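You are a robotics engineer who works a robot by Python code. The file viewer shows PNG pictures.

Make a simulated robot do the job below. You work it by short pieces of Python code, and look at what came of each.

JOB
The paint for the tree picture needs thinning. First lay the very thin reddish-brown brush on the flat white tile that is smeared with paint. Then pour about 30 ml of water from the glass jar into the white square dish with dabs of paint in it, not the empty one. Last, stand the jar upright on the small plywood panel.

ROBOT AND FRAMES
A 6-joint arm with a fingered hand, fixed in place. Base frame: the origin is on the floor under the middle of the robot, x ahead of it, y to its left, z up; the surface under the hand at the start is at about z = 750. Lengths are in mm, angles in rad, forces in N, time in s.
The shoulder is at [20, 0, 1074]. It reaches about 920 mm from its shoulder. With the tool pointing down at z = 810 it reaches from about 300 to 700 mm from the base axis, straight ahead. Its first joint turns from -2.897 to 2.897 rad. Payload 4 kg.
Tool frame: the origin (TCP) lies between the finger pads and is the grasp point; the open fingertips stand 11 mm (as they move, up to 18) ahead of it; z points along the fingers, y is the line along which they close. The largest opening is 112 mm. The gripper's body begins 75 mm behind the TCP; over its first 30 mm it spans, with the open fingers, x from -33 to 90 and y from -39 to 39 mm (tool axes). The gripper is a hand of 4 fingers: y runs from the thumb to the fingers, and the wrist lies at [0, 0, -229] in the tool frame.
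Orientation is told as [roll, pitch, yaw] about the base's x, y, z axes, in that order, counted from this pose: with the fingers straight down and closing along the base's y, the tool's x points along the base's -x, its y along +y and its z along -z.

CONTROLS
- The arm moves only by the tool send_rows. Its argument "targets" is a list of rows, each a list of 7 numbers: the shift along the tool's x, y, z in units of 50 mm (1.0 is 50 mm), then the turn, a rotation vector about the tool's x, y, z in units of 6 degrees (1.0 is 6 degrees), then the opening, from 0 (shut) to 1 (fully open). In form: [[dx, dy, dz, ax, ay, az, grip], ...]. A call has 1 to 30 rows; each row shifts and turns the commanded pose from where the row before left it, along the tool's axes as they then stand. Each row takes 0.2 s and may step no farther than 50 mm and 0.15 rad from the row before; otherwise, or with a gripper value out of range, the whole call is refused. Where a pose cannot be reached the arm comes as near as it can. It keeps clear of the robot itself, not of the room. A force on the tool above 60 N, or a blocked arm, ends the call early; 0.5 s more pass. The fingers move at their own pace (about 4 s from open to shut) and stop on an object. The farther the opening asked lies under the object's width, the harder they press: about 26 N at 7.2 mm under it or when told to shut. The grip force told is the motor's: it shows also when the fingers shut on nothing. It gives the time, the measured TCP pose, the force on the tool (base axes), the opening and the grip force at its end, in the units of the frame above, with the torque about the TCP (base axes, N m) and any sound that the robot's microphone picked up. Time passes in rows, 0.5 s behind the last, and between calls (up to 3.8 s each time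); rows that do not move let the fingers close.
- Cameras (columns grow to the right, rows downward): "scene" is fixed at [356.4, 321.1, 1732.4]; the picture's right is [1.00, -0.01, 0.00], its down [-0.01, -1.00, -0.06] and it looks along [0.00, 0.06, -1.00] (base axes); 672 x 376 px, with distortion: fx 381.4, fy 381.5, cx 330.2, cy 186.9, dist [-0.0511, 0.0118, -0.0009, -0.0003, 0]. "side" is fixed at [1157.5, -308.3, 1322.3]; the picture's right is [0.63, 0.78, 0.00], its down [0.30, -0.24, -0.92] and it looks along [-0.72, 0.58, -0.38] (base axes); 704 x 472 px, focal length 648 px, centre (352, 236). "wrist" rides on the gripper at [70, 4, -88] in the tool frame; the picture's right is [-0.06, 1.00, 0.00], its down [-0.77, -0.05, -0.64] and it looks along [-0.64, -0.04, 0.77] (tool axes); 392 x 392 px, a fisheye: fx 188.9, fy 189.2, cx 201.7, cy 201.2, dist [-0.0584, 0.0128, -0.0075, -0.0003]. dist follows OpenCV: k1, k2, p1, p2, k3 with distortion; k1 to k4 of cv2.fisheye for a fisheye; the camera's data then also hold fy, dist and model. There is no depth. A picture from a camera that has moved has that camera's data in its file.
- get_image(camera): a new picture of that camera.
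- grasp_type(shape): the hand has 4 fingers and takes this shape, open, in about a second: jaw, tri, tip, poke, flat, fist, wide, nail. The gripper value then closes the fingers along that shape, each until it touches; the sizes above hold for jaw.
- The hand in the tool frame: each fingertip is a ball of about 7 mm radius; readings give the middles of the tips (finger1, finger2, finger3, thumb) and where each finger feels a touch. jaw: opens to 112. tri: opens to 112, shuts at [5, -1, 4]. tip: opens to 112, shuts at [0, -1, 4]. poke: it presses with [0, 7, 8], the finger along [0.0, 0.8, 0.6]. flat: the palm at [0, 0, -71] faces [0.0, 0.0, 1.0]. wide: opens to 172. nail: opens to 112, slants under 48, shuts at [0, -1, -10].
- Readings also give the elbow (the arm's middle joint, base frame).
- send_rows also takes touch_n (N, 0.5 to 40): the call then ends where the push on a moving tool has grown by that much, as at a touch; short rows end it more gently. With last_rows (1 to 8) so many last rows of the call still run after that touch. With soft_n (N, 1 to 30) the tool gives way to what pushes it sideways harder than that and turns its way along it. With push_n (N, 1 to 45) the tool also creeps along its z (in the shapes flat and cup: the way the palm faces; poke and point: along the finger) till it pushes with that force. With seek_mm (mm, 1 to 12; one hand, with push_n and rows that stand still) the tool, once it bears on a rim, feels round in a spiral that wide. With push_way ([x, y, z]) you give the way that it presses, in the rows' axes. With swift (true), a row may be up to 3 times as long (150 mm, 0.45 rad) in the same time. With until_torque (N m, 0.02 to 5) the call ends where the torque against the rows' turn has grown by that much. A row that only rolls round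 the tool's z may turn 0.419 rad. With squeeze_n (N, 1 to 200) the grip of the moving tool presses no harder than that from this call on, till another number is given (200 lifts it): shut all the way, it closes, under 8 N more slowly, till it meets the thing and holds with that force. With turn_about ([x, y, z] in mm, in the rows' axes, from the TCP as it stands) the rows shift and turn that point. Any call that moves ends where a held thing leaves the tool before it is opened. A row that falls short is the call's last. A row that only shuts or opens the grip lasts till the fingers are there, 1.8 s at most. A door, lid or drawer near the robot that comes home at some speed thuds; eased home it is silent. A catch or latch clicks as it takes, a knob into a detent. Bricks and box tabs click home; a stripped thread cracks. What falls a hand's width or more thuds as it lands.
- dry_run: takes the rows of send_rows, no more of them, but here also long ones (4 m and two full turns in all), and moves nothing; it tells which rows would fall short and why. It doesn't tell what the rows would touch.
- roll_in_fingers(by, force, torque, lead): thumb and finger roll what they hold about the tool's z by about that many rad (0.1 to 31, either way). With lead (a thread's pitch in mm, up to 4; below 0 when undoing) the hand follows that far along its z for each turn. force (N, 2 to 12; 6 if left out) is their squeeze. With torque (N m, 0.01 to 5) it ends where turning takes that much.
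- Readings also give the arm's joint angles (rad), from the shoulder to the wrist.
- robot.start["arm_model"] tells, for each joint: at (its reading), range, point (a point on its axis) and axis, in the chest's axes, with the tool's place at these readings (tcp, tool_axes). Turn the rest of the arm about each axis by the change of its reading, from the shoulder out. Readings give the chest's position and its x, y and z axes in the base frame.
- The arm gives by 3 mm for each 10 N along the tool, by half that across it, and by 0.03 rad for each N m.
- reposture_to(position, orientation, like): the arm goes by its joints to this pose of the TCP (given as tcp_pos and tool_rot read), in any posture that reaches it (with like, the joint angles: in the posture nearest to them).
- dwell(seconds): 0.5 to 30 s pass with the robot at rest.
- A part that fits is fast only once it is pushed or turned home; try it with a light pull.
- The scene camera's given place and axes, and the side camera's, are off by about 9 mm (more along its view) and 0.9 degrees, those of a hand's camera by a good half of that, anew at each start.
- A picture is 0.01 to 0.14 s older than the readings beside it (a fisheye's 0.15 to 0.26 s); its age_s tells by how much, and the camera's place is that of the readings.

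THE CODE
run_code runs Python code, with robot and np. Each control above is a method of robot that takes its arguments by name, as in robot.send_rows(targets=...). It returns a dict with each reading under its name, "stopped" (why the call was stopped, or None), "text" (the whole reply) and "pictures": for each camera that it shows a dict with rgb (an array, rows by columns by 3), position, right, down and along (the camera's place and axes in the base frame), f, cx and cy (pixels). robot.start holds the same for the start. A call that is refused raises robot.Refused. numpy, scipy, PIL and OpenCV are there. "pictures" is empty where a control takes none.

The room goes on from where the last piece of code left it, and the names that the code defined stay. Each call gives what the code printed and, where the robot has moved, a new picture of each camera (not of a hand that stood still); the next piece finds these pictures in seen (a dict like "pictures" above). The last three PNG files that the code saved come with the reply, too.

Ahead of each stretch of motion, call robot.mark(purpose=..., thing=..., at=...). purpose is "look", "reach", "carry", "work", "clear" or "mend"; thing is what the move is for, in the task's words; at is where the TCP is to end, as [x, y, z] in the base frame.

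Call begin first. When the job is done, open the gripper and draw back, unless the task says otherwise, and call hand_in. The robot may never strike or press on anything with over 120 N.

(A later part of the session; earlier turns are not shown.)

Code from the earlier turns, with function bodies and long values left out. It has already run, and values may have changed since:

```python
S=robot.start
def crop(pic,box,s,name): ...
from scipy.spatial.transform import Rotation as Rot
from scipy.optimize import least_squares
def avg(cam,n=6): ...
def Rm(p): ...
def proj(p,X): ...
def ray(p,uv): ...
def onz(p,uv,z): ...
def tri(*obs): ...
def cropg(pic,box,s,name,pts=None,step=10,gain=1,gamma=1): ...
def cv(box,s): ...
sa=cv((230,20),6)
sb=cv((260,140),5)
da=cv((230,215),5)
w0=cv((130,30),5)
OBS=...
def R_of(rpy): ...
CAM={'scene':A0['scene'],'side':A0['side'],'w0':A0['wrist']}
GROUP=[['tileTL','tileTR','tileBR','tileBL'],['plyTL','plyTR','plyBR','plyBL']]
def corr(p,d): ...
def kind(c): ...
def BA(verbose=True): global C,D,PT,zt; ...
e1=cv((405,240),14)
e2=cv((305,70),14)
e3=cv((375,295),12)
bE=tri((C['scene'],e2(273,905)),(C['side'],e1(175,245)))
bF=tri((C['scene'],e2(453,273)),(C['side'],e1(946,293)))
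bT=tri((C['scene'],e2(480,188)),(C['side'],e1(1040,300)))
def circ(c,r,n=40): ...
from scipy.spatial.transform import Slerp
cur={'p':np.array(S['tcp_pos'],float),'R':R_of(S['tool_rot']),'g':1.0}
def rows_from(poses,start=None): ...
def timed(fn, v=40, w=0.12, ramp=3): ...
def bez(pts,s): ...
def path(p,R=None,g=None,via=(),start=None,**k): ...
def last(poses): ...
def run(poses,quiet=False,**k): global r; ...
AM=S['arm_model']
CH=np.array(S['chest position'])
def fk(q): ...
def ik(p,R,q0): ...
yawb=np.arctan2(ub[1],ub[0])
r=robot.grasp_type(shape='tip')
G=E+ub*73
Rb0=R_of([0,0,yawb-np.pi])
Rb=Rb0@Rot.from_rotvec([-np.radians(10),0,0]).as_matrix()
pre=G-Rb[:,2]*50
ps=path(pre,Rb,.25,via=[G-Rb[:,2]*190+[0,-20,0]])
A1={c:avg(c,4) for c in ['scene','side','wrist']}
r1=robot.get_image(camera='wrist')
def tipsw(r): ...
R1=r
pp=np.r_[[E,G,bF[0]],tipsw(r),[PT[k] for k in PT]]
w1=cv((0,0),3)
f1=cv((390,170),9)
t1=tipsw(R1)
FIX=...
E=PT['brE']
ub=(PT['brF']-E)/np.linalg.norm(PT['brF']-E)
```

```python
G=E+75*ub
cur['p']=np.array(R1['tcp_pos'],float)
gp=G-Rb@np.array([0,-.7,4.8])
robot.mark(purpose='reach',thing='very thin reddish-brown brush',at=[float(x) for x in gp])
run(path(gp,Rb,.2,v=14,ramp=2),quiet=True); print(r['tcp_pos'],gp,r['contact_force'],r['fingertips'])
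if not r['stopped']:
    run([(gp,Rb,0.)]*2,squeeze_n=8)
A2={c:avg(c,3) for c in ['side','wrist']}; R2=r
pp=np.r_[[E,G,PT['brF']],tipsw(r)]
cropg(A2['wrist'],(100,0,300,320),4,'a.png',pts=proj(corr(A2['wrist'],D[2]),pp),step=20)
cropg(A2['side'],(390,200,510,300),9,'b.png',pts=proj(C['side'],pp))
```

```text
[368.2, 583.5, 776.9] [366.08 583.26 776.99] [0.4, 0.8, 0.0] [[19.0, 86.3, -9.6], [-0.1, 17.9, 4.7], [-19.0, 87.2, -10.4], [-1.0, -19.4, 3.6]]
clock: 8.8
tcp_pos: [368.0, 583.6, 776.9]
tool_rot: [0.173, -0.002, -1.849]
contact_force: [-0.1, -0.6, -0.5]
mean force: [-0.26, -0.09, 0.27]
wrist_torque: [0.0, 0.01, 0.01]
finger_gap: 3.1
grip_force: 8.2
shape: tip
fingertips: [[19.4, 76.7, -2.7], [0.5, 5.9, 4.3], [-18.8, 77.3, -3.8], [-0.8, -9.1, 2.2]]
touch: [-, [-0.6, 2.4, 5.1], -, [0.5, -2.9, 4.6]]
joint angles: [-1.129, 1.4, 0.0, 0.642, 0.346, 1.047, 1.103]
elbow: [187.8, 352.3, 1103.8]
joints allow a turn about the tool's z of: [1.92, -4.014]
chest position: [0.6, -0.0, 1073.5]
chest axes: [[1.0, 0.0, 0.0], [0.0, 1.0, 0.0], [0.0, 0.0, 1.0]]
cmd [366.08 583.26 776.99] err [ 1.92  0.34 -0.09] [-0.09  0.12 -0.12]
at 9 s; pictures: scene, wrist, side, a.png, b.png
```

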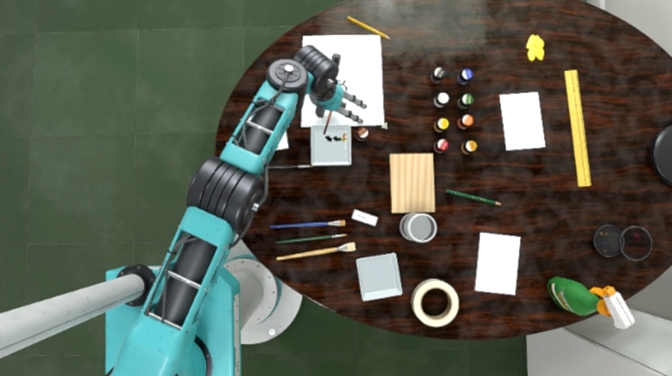

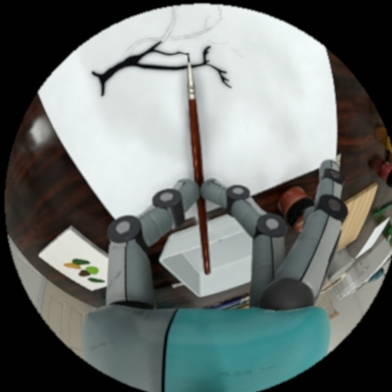

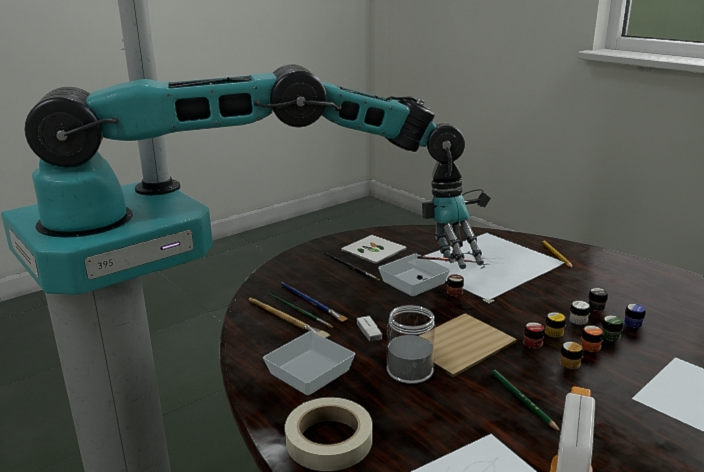

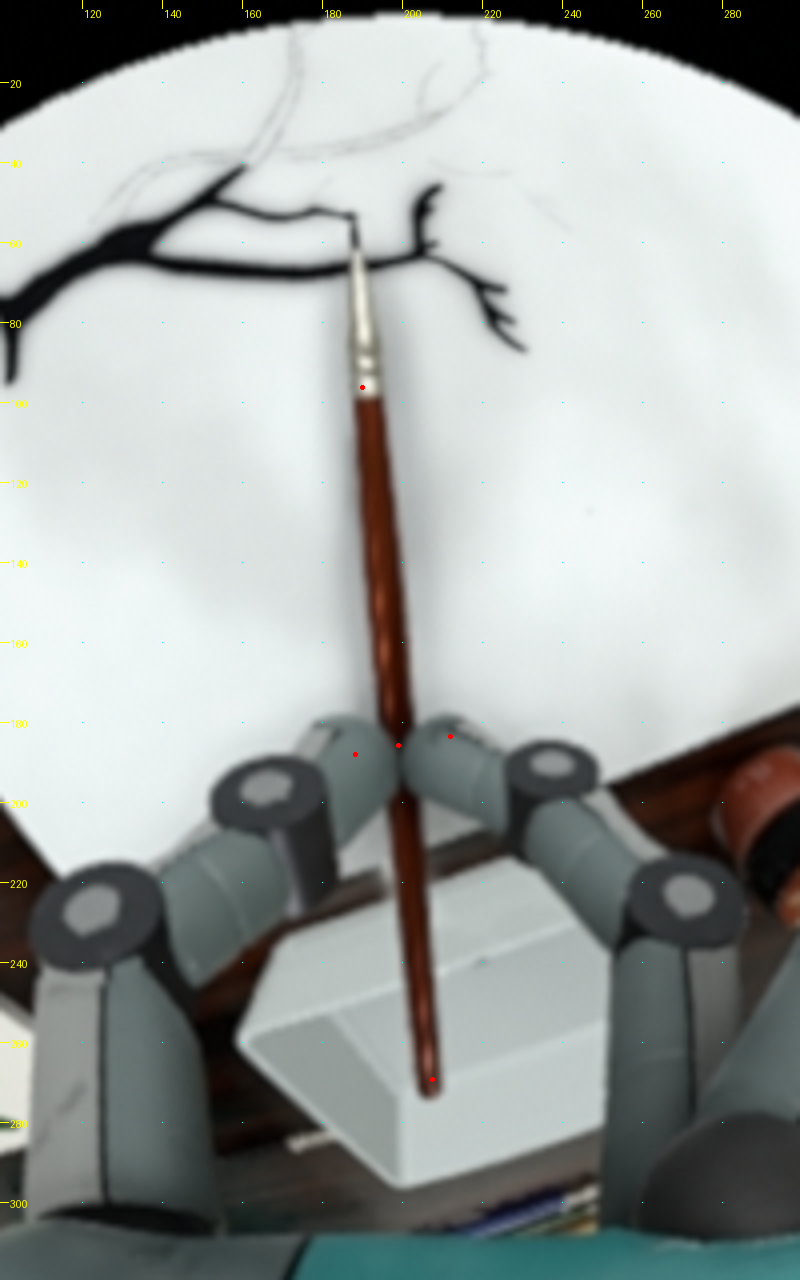

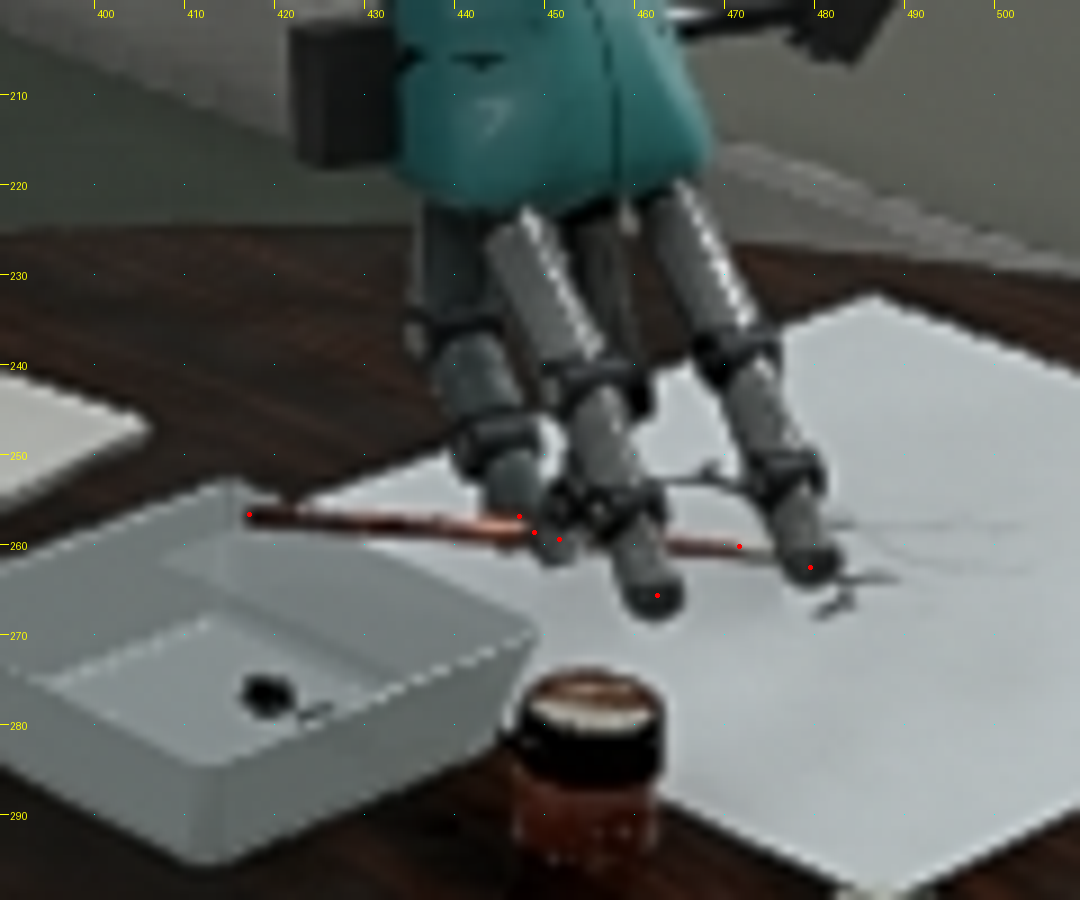

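```python
TC=np.mean([PT[k] for k in GROUP[0]],0); dg=PT['tileTR']-PT['tileBL']; dg[2]=0; dg/=np.linalg.norm(dg)
ubt=Rb.T@ub
yw=np.array([dg[1],-dg[0],0])*np.cos(np.radians(5))+np.array([0,0,np.sin(np.radians(5))])
Rt=Rot.align_vectors([dg,yw],[ubt,[0,1,0]],weights=[1000,1])[0].as_matrix()
print(TC,Rt@ubt,Rt)
bt=np.array([0,-.5,5.3])
tp=TC+[0,0,6.5]-Rt@bt
print('tips at place',tp+np.array(R2['fingertips'])@Rt.T)
robot.mark(purpose='carry',thing='very thin reddish-brown brush',at=[float(x) for x in tp])
p0=cur['p'].copy(); sl=Slerp([0,1],Rot.from_matrix([Rb,Rt]))
sm=lambda s:(lambda t:t*t*(3-2*t))(float(np.clip(s,0,1)))
ps=timed(lambda s:(bez([p0,p0+[0,0,75],tp+[0,0,95],tp+[0,0,18]],s),sl(sm((s-.08)/.85)).as_matrix(),0.),v=25,w=.08)
print(len(ps),robot.dry_run(targets=rows_from(ps))['text'])
run(ps); R3=r
A3={c:avg(c,3) for c in ['side','wrist']}
Rr=R_of(r['tool_rot']); gg=np.array(r['tcp_pos'])+Rr@bt
pp=np.r_[[gg-75*Rr@ubt,gg,gg+56*Rr@ubt,gg+86*Rr@ubt],tipsw(r),[PT[k] for k in GROUP[0]]]
cropg(A3['wrist'],(80,0,320,320),4,'a.png',pts=proj(corr(A3['wrist'],D[2]),pp),step=20)
cropg(A3['side'],(315,190,435,280),9,'b.png',pts=proj(C['side'],pp),gamma=.7)
```

```text
[195.55 530.43 755.04] [ 0.6  0.8 -0. ] [[ 0.59  0.77  0.22]
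 [ 0.77 -0.63  0.14]
 [ 0.25  0.09 -0.97]]
tips at place [[265.04 495.77 780.76]
 [200.57 526.66 763.18]
 [242.59 465.97 772.47]
 [187.73 534.79 763.58]]
13 every row is in reach
fingertips at the last pose, as now bent (base frame): [[266.0, 497.0, 799.0], [202.0, 528.0, 782.0], [244.0, 468.0, 790.0], [189.0, 537.0, 782.0]]
clock: 11.9
tcp_pos: [195.4, 531.1, 786.0]
tool_rot: [0.088, 0.241, -2.227]
contact_force: [-0.3, 0.1, 0.5]
wrist_torque: [0.01, 0.01, 0.01]
finger_gap: 3.1
grip_force: 7.8
shape: tip
fingertips: [[19.1, 66.1, 3.1], [0.5, 5.9, 4.3], [-18.5, 65.7, 3.0], [-0.8, -9.1, 2.2]]
touch: [-, [0.3, 2.0, 4.7], -, [-0.6, -3.1, 4.3]]
joint angles: [-1.353, 0.99, 0.0, 1.677, 0.19, 0.284, 1.948]
elbow: [93.4, 339.3, 1254.4]
joints allow a turn about the tool's z of: [1.047, -4.887]
chest position: [0.6, -0.0, 1073.5]
chest axes: [[1.0, 0.0, 0.0], [0.0, 1.0, 0.0], [0.0, 0.0, 1.0]]
cmd [194.76 529.39 784.7 ] err [0.64 1.71 1.3 ] [-0.28  0.35  0.18]
at 12 s; pictures: scene, wrist, side, a.png, b.png
```

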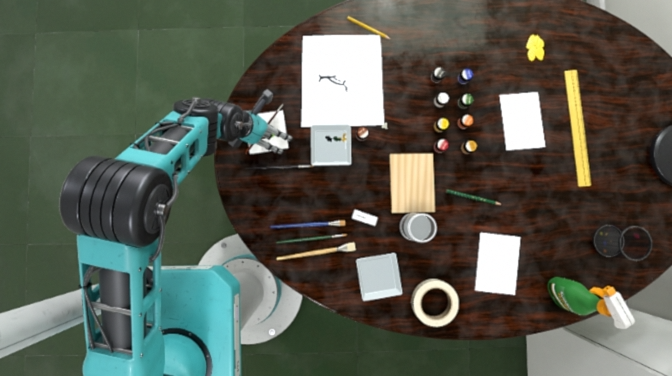

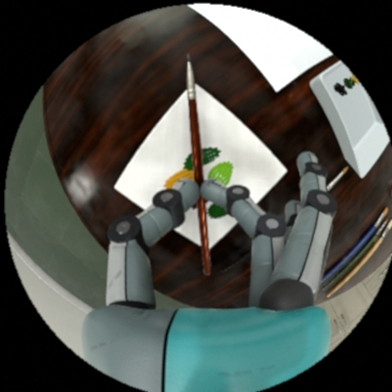

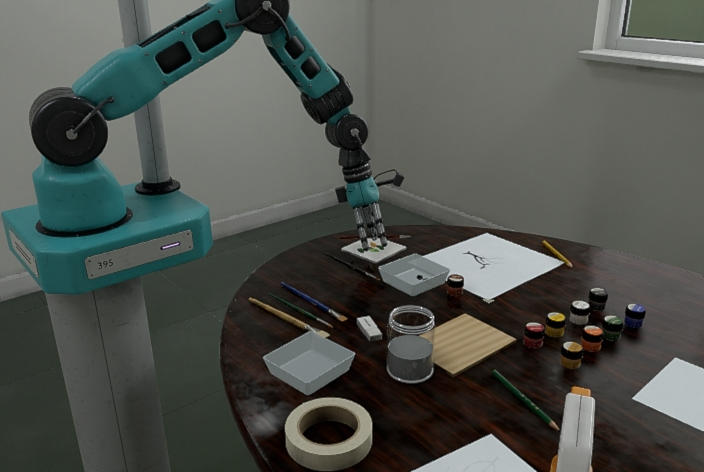

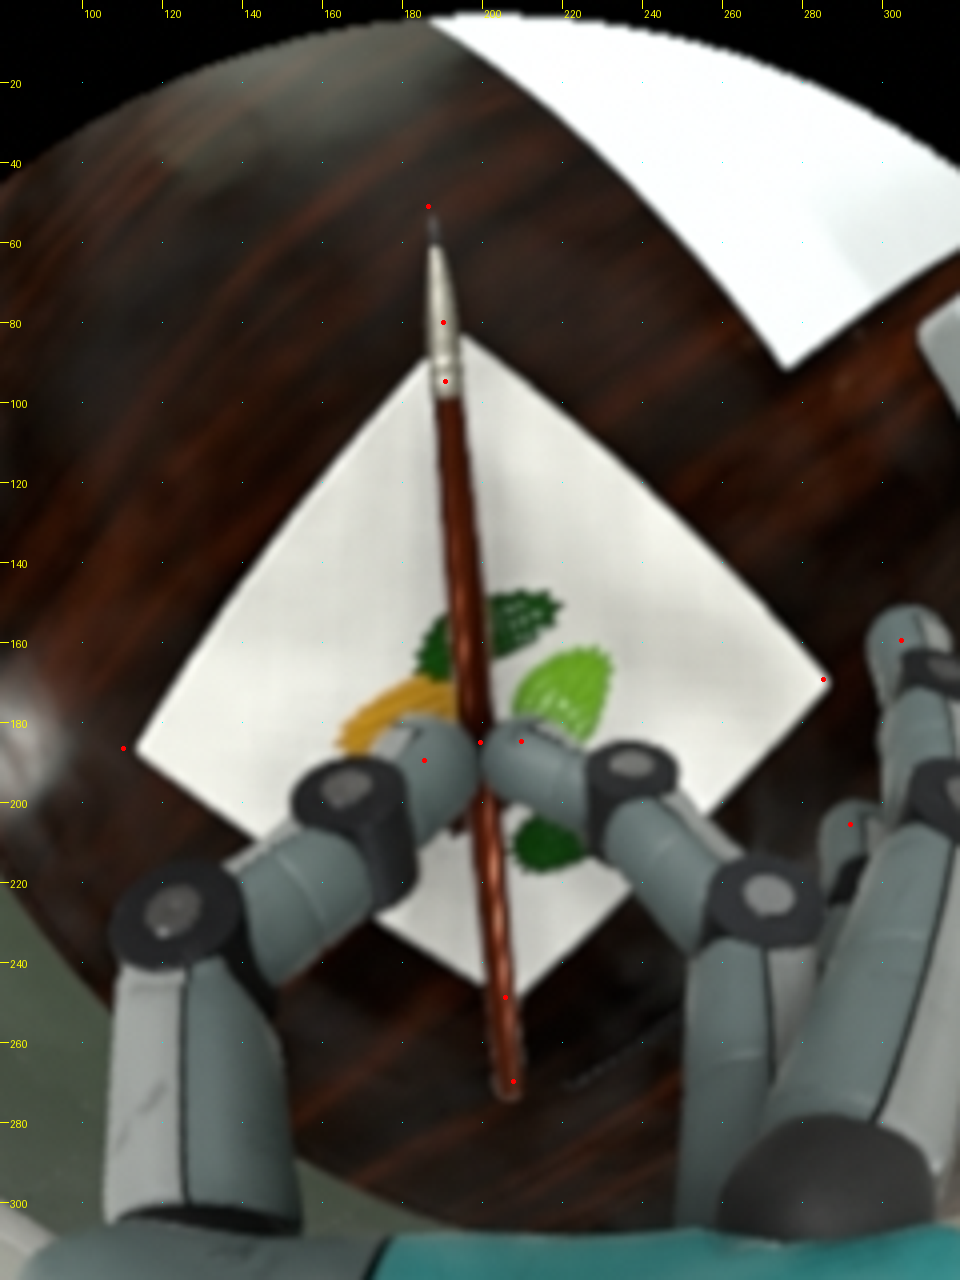

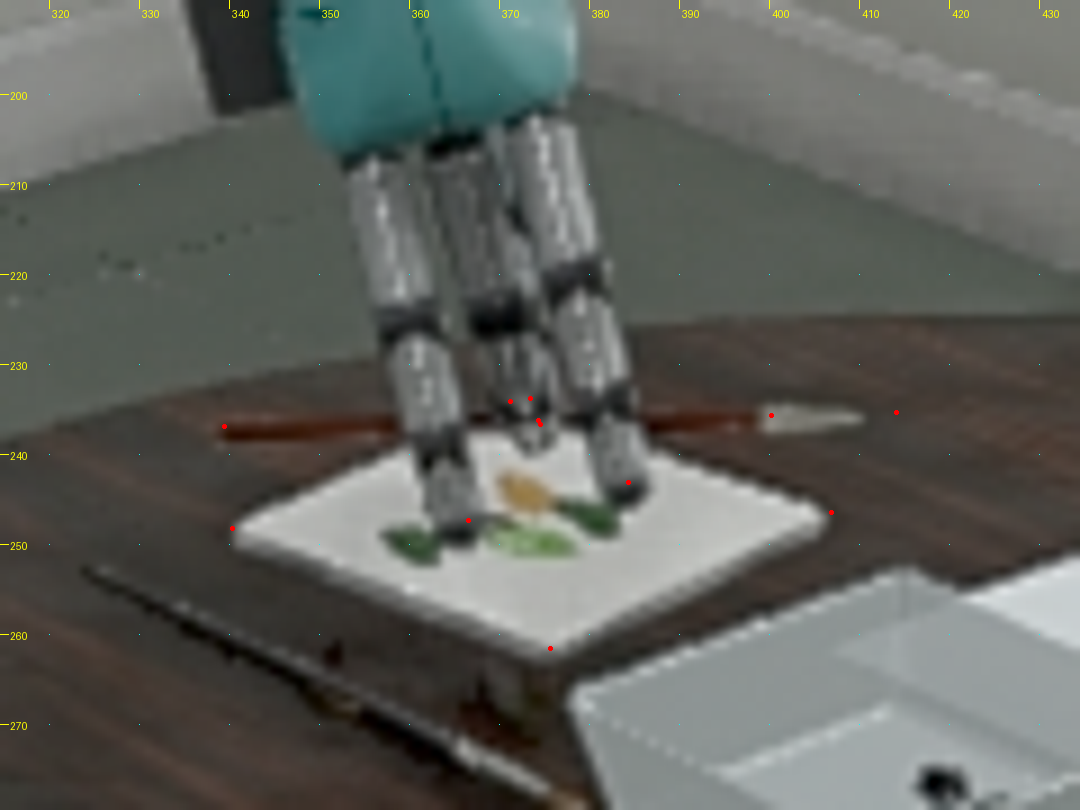

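```python
p0=cur['p'].copy()
ps=[(p0+[0,0,-d],Rt,0.) for d in [4,9,13,16,18,19.5,20.5,21.5]]
run(ps,touch_n=2); R4=r
cropg(avg('side',3),(315,190,435,280),9,'b.png',gamma=.7)
```

```text
STOPPED stopped in row 6: the force on the tool changed by as much as was asked; the commanded pose now lies on the row's line, as far along as the tool got
clock: 13.6
tcp_pos: [194.9, 531.4, 770.1]
tool_rot: [0.088, 0.241, -2.227]
contact_force: [0.4, 0.0, 0.4]
wrist_torque: [0.01, 0.02, 0.0]
finger_gap: 3.1
grip_force: 8.3
shape: tip
fingertips: [[19.1, 66.1, 3.1], [0.0, 7.9, 4.3], [-18.5, 65.7, 3.0], [-0.2, -7.3, 2.4]]
touch: [-, [0.3, 2.4, 4.4], -, [-1.0, -3.5, 5.0]]
joint angles: [-1.351, 1.025, 0.0, 1.667, 0.188, 0.264, 1.951]
elbow: [93.4, 346.2, 1242.2]
joints allow a turn about the tool's z of: [1.047, -4.887]
chest position: [0.6, -0.0, 1073.5]
chest axes: [[1.0, 0.0, 0.0], [0.0, 1.0, 0.0], [0.0, 0.0, 1.0]]
stopped in row 6: the force on the tool changed by as much as was asked; the commanded pose now lies on the row's line, as far along as the tool got
cmd [194.9 531.4 770.1] err [0. 0. 0.] [0. 0. 0.]
at 14 s; pictures: scene, wrist, side, b.png
```

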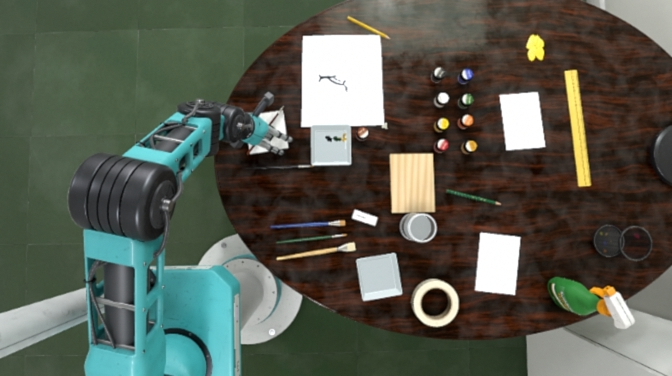

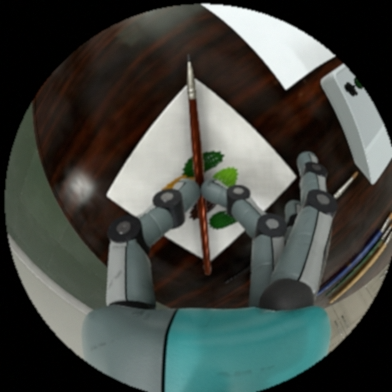

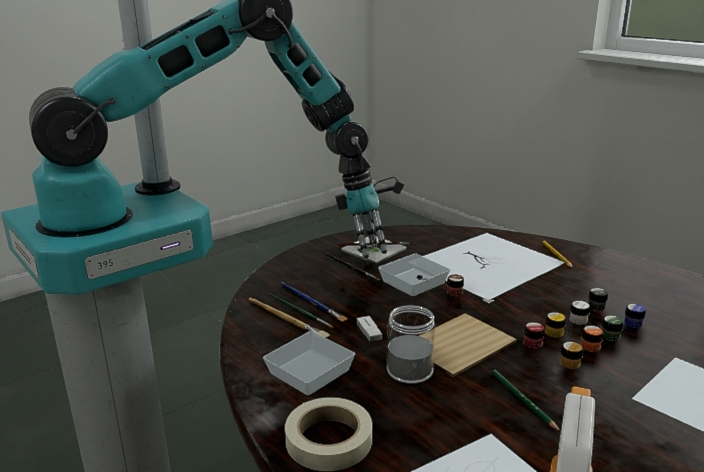

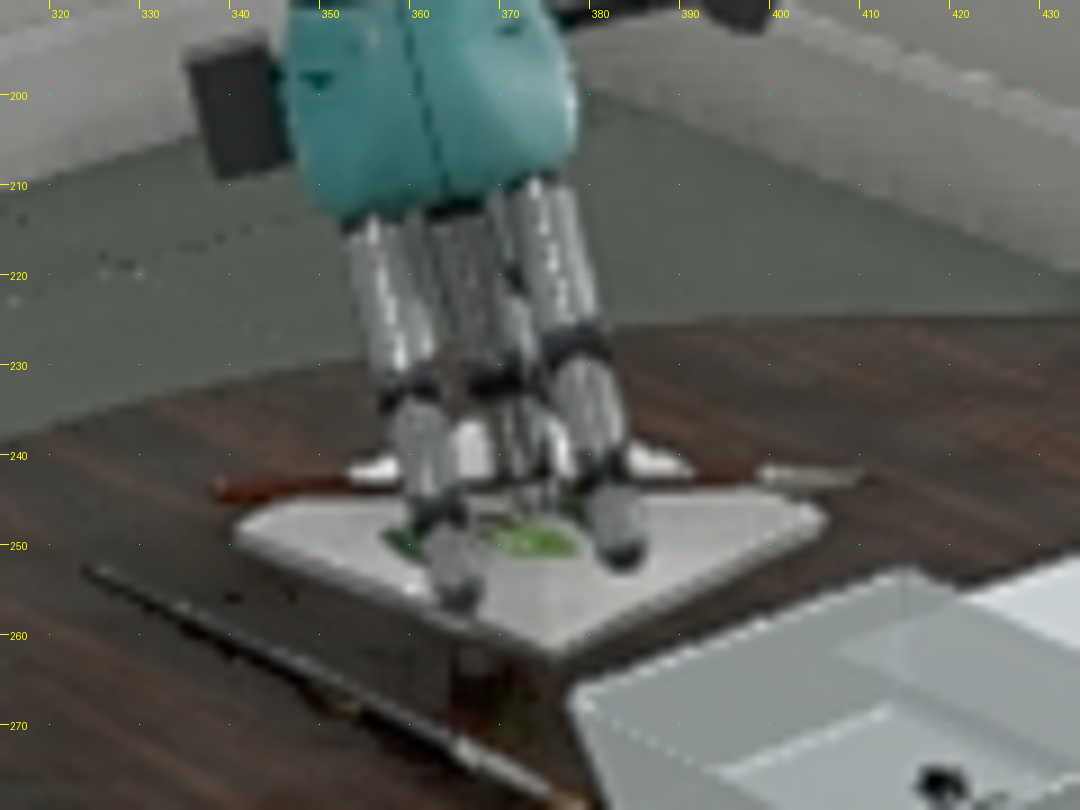

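```python
A4={c:avg(c,4) for c in ['side','wrist']}
Rr=R_of(R4['tool_rot']); gg=np.array(R4['tcp_pos'])+Rr@bt
pp=np.r_[tipsw(R4),[PT[k] for k in GROUP[0]],[PT['papBL']]]
cropg(A4['wrist'],(80,0,320,320),4,'a.png',pts=proj(corr(A4['wrist'],D[2]),pp),step=20)
print(tipsw(R4), fk(R4['joint angles'])[0], fk(R3['joint angles'])[0], R3['tcp_pos'])
print(A4['wrist']['position'],A3['wrist']['position'])
```

```text
[[258.21 505.24 777.3 ]
 [201.96 527.05 766.61]
 [235.6  476.55 768.39]
 [189.63 536.13 767.11]] [196.37 530.44 767.94] [195.9  531.83 784.56] [195.4, 531.1, 786.0]
[220.4 569.9 872.2] [220.9 569.  887.7]
at 14 s; pictures: a.png
```

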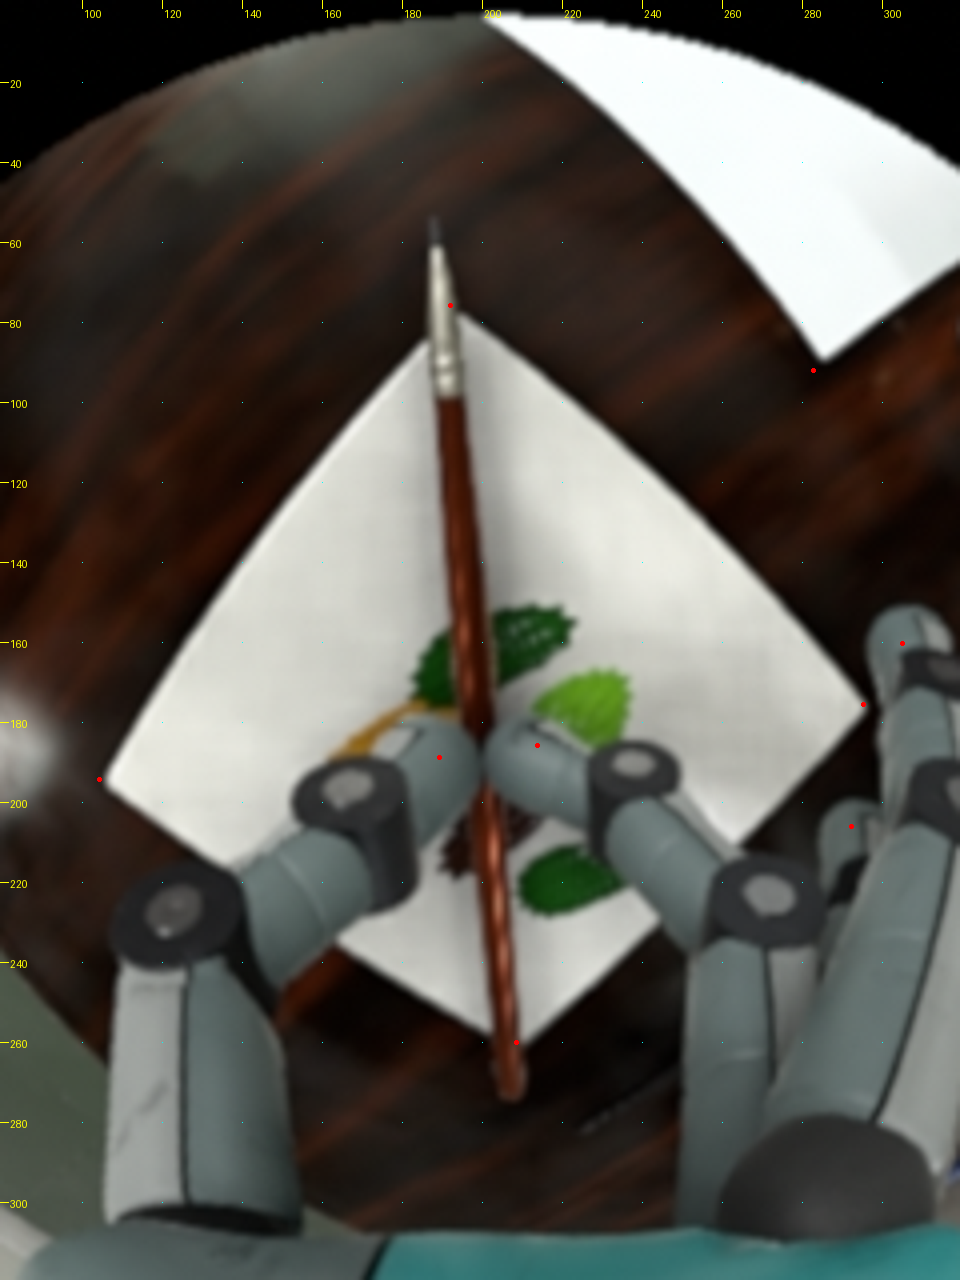

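```python
p0=cur['p'].copy(); Rn=cur['R'].copy()
robot.mark(purpose='clear',thing='very thin reddish-brown brush',at=[float(x) for x in p0+[0,0,55]])
ps=[(p0,Rn,.16)]*2+[(p0+[0,0,d],Rn,g) for d,g in [(5,.18),(16,.22),(32,.27),(47,.32),(55,.37)]]
run(ps)
A5={c:avg(c,3) for c in ['side','wrist']}
cropg(A5['wrist'],(80,0,320,320),3,'a.png',step=20)
cropg(A5['side'],(315,190,435,280),9,'b.png',gamma=.7)
```

```text
clock: 16.3
tcp_pos: [195.3, 530.3, 824.2]
tool_rot: [0.088, 0.241, -2.227]
contact_force: [-0.7, -0.6, 0.0]
wrist_torque: [0.0, 0.0, 0.02]
finger_gap: 40.3
grip_force: 0.1
shape: tip
fingertips: [[19.2, 80.8, -5.9], [-0.3, 26.8, 4.2], [-19.4, 80.8, -5.5], [0.1, -28.2, 2.5]]
joint angles: [-1.353, 0.909, 0.0, 1.693, 0.195, 0.351, 1.936]
elbow: [92.4, 321.1, 1284.0]
joints allow a turn about the tool's z of: [1.047, -4.887]
chest position: [0.6, -0.0, 1073.5]
chest axes: [[1.0, 0.0, 0.0], [0.0, 1.0, 0.0], [0.0, 0.0, 1.0]]
cmd [194.9 531.4 825.1] err [ 0.4 -1.1 -0.9] [0. 0. 0.]
at 16 s; pictures: scene, wrist, side, a.png, b.png
```

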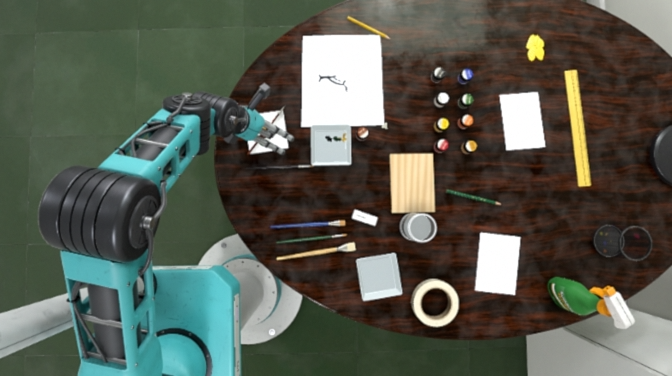

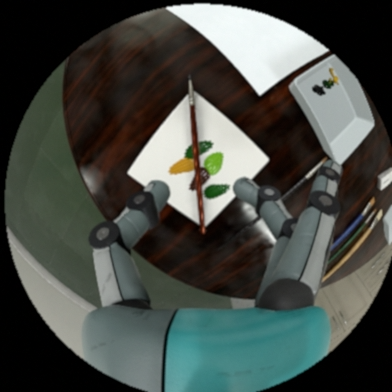

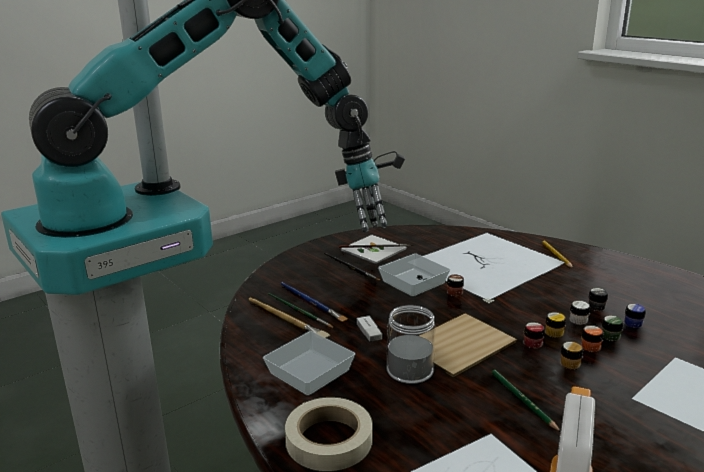

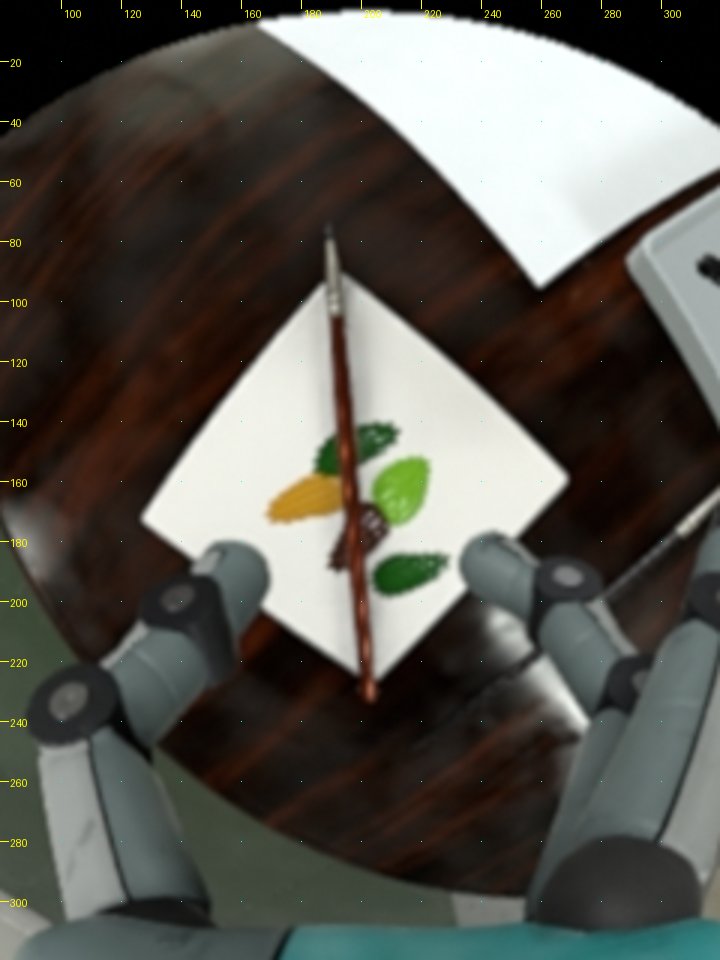

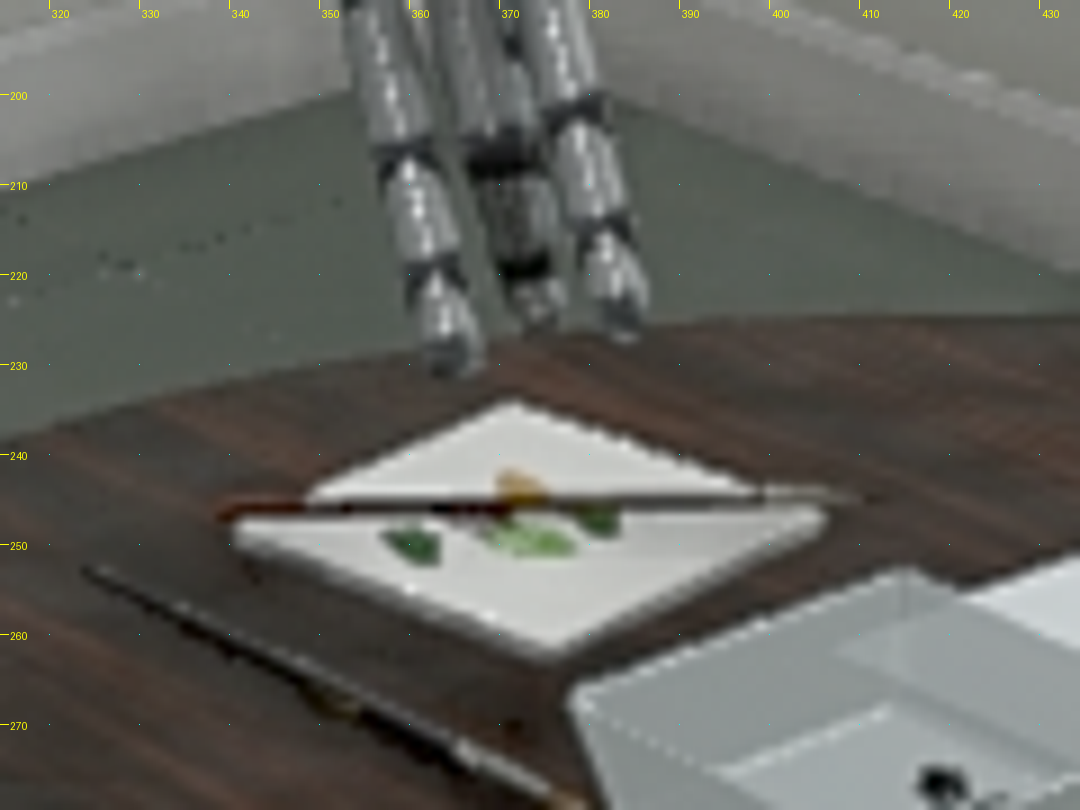

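```python
rim=tri((C['scene'],sb(812,440)),(C['side'],e3(447,258)),(C['w0'],w0(650,987)))[0]
wat=tri((C['scene'],sb(787,436)),(C['side'],e3(428,627)))[0]
DC=np.array([tri((C['scene'],a),(C['side'],b))[0] for a,b in [(sa(486,632),da(928,191)),(sa(725,630),da(1101,274)),(sa(729,869),da(912,349)),(sa(489,873),da(741,262))]])
print(rim,wat,DC,DC.mean(0)); J=(rim[:2]+wat[:2])/2
PC=np.mean([PT[k] for k in GROUP[1]],0);print(PC)
def vol(th,H=93.5,b=4.5,ri=33.4,rn=30.5,hs=(76,82)):
    z=np.linspace(b,H,600); rr=np.interp(z,[0,hs[0],hs[1],200],[ri,ri,rn,rn])
    x0=rn-(H-z)/np.tan(np.radians(th)); a=np.clip(x0/rr,-1,1)
    return np.trapezoid(rr**2*(np.arccos(a)-a*np.sqrt(1-a*a)),z)/1000
V0=np.pi*33.4**2*(wat[2]-750-4.5)/1000;print('V0',V0)
for th in range(54,78,2): print(th,round(V0-vol(th),1),round(V0-vol(th,rn=33.4),1))
def Rside(az,pitch):
    h=np.array([np.cos(az),np.sin(az),0]);up=np.array([0,0,1.]);p=np.radians(pitch)
    z=h*np.cos(p)-up*np.sin(p);x=h*np.sin(p)+up*np.cos(p);return np.c_[x,np.cross(z,x),z]
azof=lambda p:np.arctan2(p[1],p[0]-20.6)
q=r['joint angles']
for pit in [30,35,40]:
    print(pit,ik(np.r_[J,800],Rside(azof(J),pit),[-.47,1,0,1.7,0,-.6,1.57]), ik(np.r_[PC[:2],806],Rside(azof(PC),pit),[-.47,1,0,1.7,0,-.6,1.57]))
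print('empty dish',[tri((C['scene'],a),(C['side'],b))[0] for a,b in [(sb(480,597),da(410,580)),(sb(678,563),da(628,692)),(sb(714,770),da(385,838))]])
print('box',[Rb.T@(onz(C['side'],f1(*u),z)-R1['tcp_pos']) for u in [(262,238)] for z in (895,900,905,910)])
```

```text
[569.85 279.31 843.09] [570.22 278.62 791.07] [[312.49 539.86 779.68]
 [411.94 537.5  780.12]
 [411.67 436.51 781.45]
 [312.6  438.16 779.71]] [362.17 488.01 780.24]
[569.17 390.97 754.75]
V0 128.14889162555158
54 -34.8 -22.7
56 -23.7 -11.0
58 -12.3 0.8
60 -0.9 12.3
62 10.3 23.6
64 21.2 34.5
66 31.8 45.0
68 42.1 55.0
70 52.0 64.7
72 61.5 73.8
74 70.6 82.5
76 79.2 90.6
30 (array([-0.47,  1.11,  0.  ,  1.98,  0.  , -0.99,  1.57]), np.float64(0.01678676668375897)) (array([-0.62,  1.13,  0.  ,  1.77,  0.  , -0.81,  1.57]), np.float64(0.00917655753448172))
35 (array([-0.47,  1.07,  0.  ,  1.96,  0.  , -0.85,  1.57]), np.float64(0.012204685704078202)) (array([-0.62,  1.1 ,  0.  ,  1.75,  0.  , -0.67,  1.57]), np.float64(0.004527181904773528))
40 (array([-0.47,  1.04,  0.  ,  1.93,  0.  , -0.7 ,  1.57]), np.float64(0.007213750200663567)) (array([-0.62,  1.08,  0.  ,  1.71,  0.  , -0.52,  1.57]), np.float64(0.003551614865961766))
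empty dish [array([418.94, 202.95, 778.98]), array([516.33, 216.2 , 779.65]), array([531.37, 114.91, 781.68])]
box [array([-39.05, -32.69, -81.72]), array([-45.98, -19.67, -84.5 ]), array([-52.91,  -6.65, -87.28]), array([-59.84,   6.37, -90.06])]
at 16 s; pictures: none, as the robot has not moved
```

```python
PIT=38
Rj=Rside(azof(J),PIT); gj=np.r_[J,799.]
robot.mark(purpose='reach',thing='glass jar',at=[float(x) for x in gj])
r=robot.grasp_type(shape='jaw'); cur['g']=1.
pre=gj-Rj[:,2]*70
p0=cur['p'].copy(); 
# keep the tool in the arm's plane on the way
az0=azof(p0); rel=Rside(az0,PIT).T@cur['R']; pit0=np.degrees(np.arcsin(-cur['R'][2,2]))
res=Rot.from_matrix(Rside(az0,pit0).T@cur['R']).as_rotvec()
def fn(s):
    p=bez([p0,p0+[70,-50,70],pre-Rj[:,2]*90+[0,10,0],pre],s)
    return p,Rside(azof(p),pit0+(PIT-pit0)*sm((s-.25)/.75))@Rot.from_rotvec(res*(1-sm(s/.4))).as_matrix(),1.
ps=timed(fn,v=38,w=.11)
q=r['joint angles']
for a,B,g in ps: q,e=ik(a,B,q);print(a,q,round(e,2))
print(robot.dry_run(targets=rows_from(ps))['text'])
```

```text
[200.65 527.07 830.46] [-1.34  0.89  0.    1.7   0.19  0.36  1.93] 0.0
[212.46 517.12 839.61] [-1.31  0.86  0.    1.74  0.18  0.35  1.91] 0.0
[230.5  500.28 850.38] [-1.25  0.82  0.    1.79  0.14  0.32  1.84] 0.0
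[254.72 476.01 861.03] [-1.16  0.77  0.    1.86  0.09  0.28  1.74] 0.01
[279.02 450.72 868.76] [-1.07  0.73  0.    1.92  0.04  0.24  1.65] 0.0
[303.44 424.98 874.32] [-0.99  0.7   0.    1.98  0.01  0.17  1.59] 0.01
[328.05 399.09 878.1 ] [-0.91  0.67  0.    2.05  0.    0.08  1.57] 0.01
[352.94 373.28 880.28] [-0.84  0.66  0.    2.12  0.   -0.03  1.57] 0.01
[377.79 348.22 880.9 ] [-0.77  0.65  0.    2.18  0.   -0.17  1.57] 0.01
[401.74 325.06 880.03] [-0.71  0.66  0.    2.23  0.   -0.31  1.57] 0.01
[425.44 303.53 877.65] [-0.64  0.69  0.    2.26  0.   -0.45  1.57] 0.01
[449.72 283.54 873.41] [-0.58  0.73  0.    2.28  0.   -0.6   1.57] 0.01
[476.07 265.42 866.18] [-0.53  0.79  0.    2.28  0.   -0.74  1.57] 0.01
[498.71 254.89 856.74] [-0.49  0.85  0.    2.25  0.   -0.83  1.57] 0.0
[513.9  252.66 847.59] [-0.47  0.89  0.    2.21  0.   -0.86  1.57] 0.0
[520.85 253.99 842.1 ] [-0.47  0.91  0.    2.19  0.   -0.86  1.57] 0.0
every row is in reach
fingertips at the last pose, as now bent (base frame): [[562.0, 202.0, 855.0], [551.0, 200.0, 839.0], [542.0, 191.0, 825.0], [496.0, 308.0, 840.0]]
at 17 s; pictures: scene, wrist, side
```

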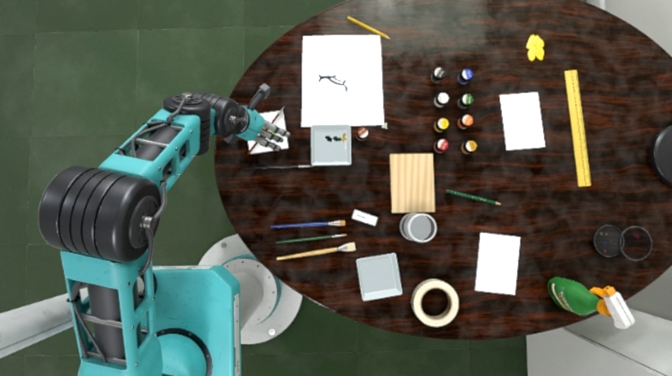

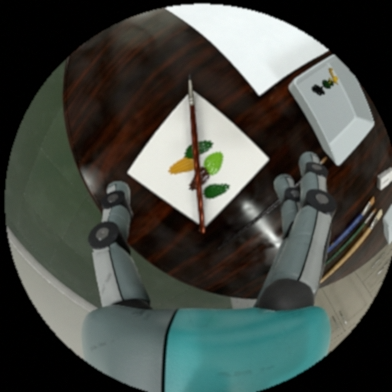

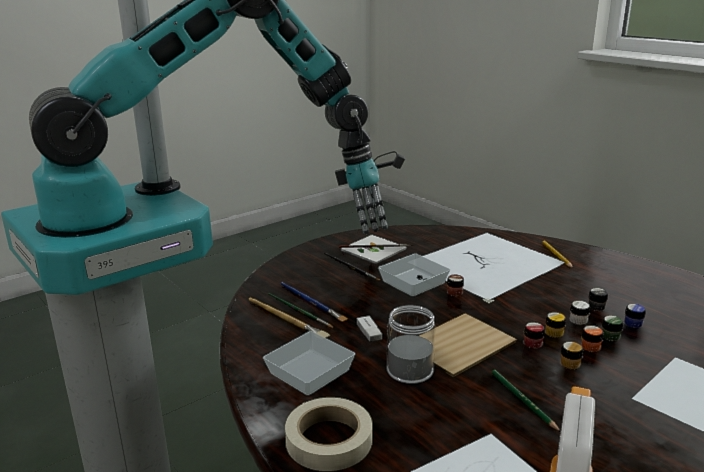

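```python
run(ps); R6=r
A6={c:avg(c,6) for c in ['scene','side','wrist']}
pts=np.r_[circ([*J,843.1],33),circ([*J,791.1],33.4),circ([*J,751],36),[PT[k] for k in PT],tipsw(r)]
cropg(A6['wrist'],(80,90,320,320),5,'a.png',pts=proj(corr(A6['wrist'],D[2]),pts),gamma=.8)
cropg(A6['side'],(300,240,460,400),7,'b.png',pts=proj(C['side'],pts),gamma=.7)
```

```text
clock: 20.9
tcp_pos: [521.3, 252.3, 842.9]
tool_rot: [-0.003, 0.917, -2.677]
contact_force: [-1.0, 0.6, 0.1]
wrist_torque: [-0.01, 0.0, 0.04]
finger_gap: 111.3
grip_force: 0.0
shape: jaw
fingertips: [[18.4, 62.0, 4.0], [-0.3, 62.7, 3.6], [-19.5, 62.6, 3.9], [0.1, -64.0, 3.6]]
joint angles: [-0.468, 0.915, 0.0, 2.19, 0.002, -0.88, 1.574]
elbow: [311.4, 146.6, 1282.1]
joints allow a turn about the tool's z of: [1.396, -4.538]
chest position: [0.6, -0.0, 1073.5]
chest axes: [[1.0, 0.0, 0.0], [0.0, 1.0, 0.0], [0.0, 0.0, 1.0]]
cmd [520.85 253.99 842.1 ] err [ 0.45 -1.69  0.8 ] [ 0.34 -0.43 -0.16]
at 21 s; pictures: scene, wrist, side, a.png, b.png
```

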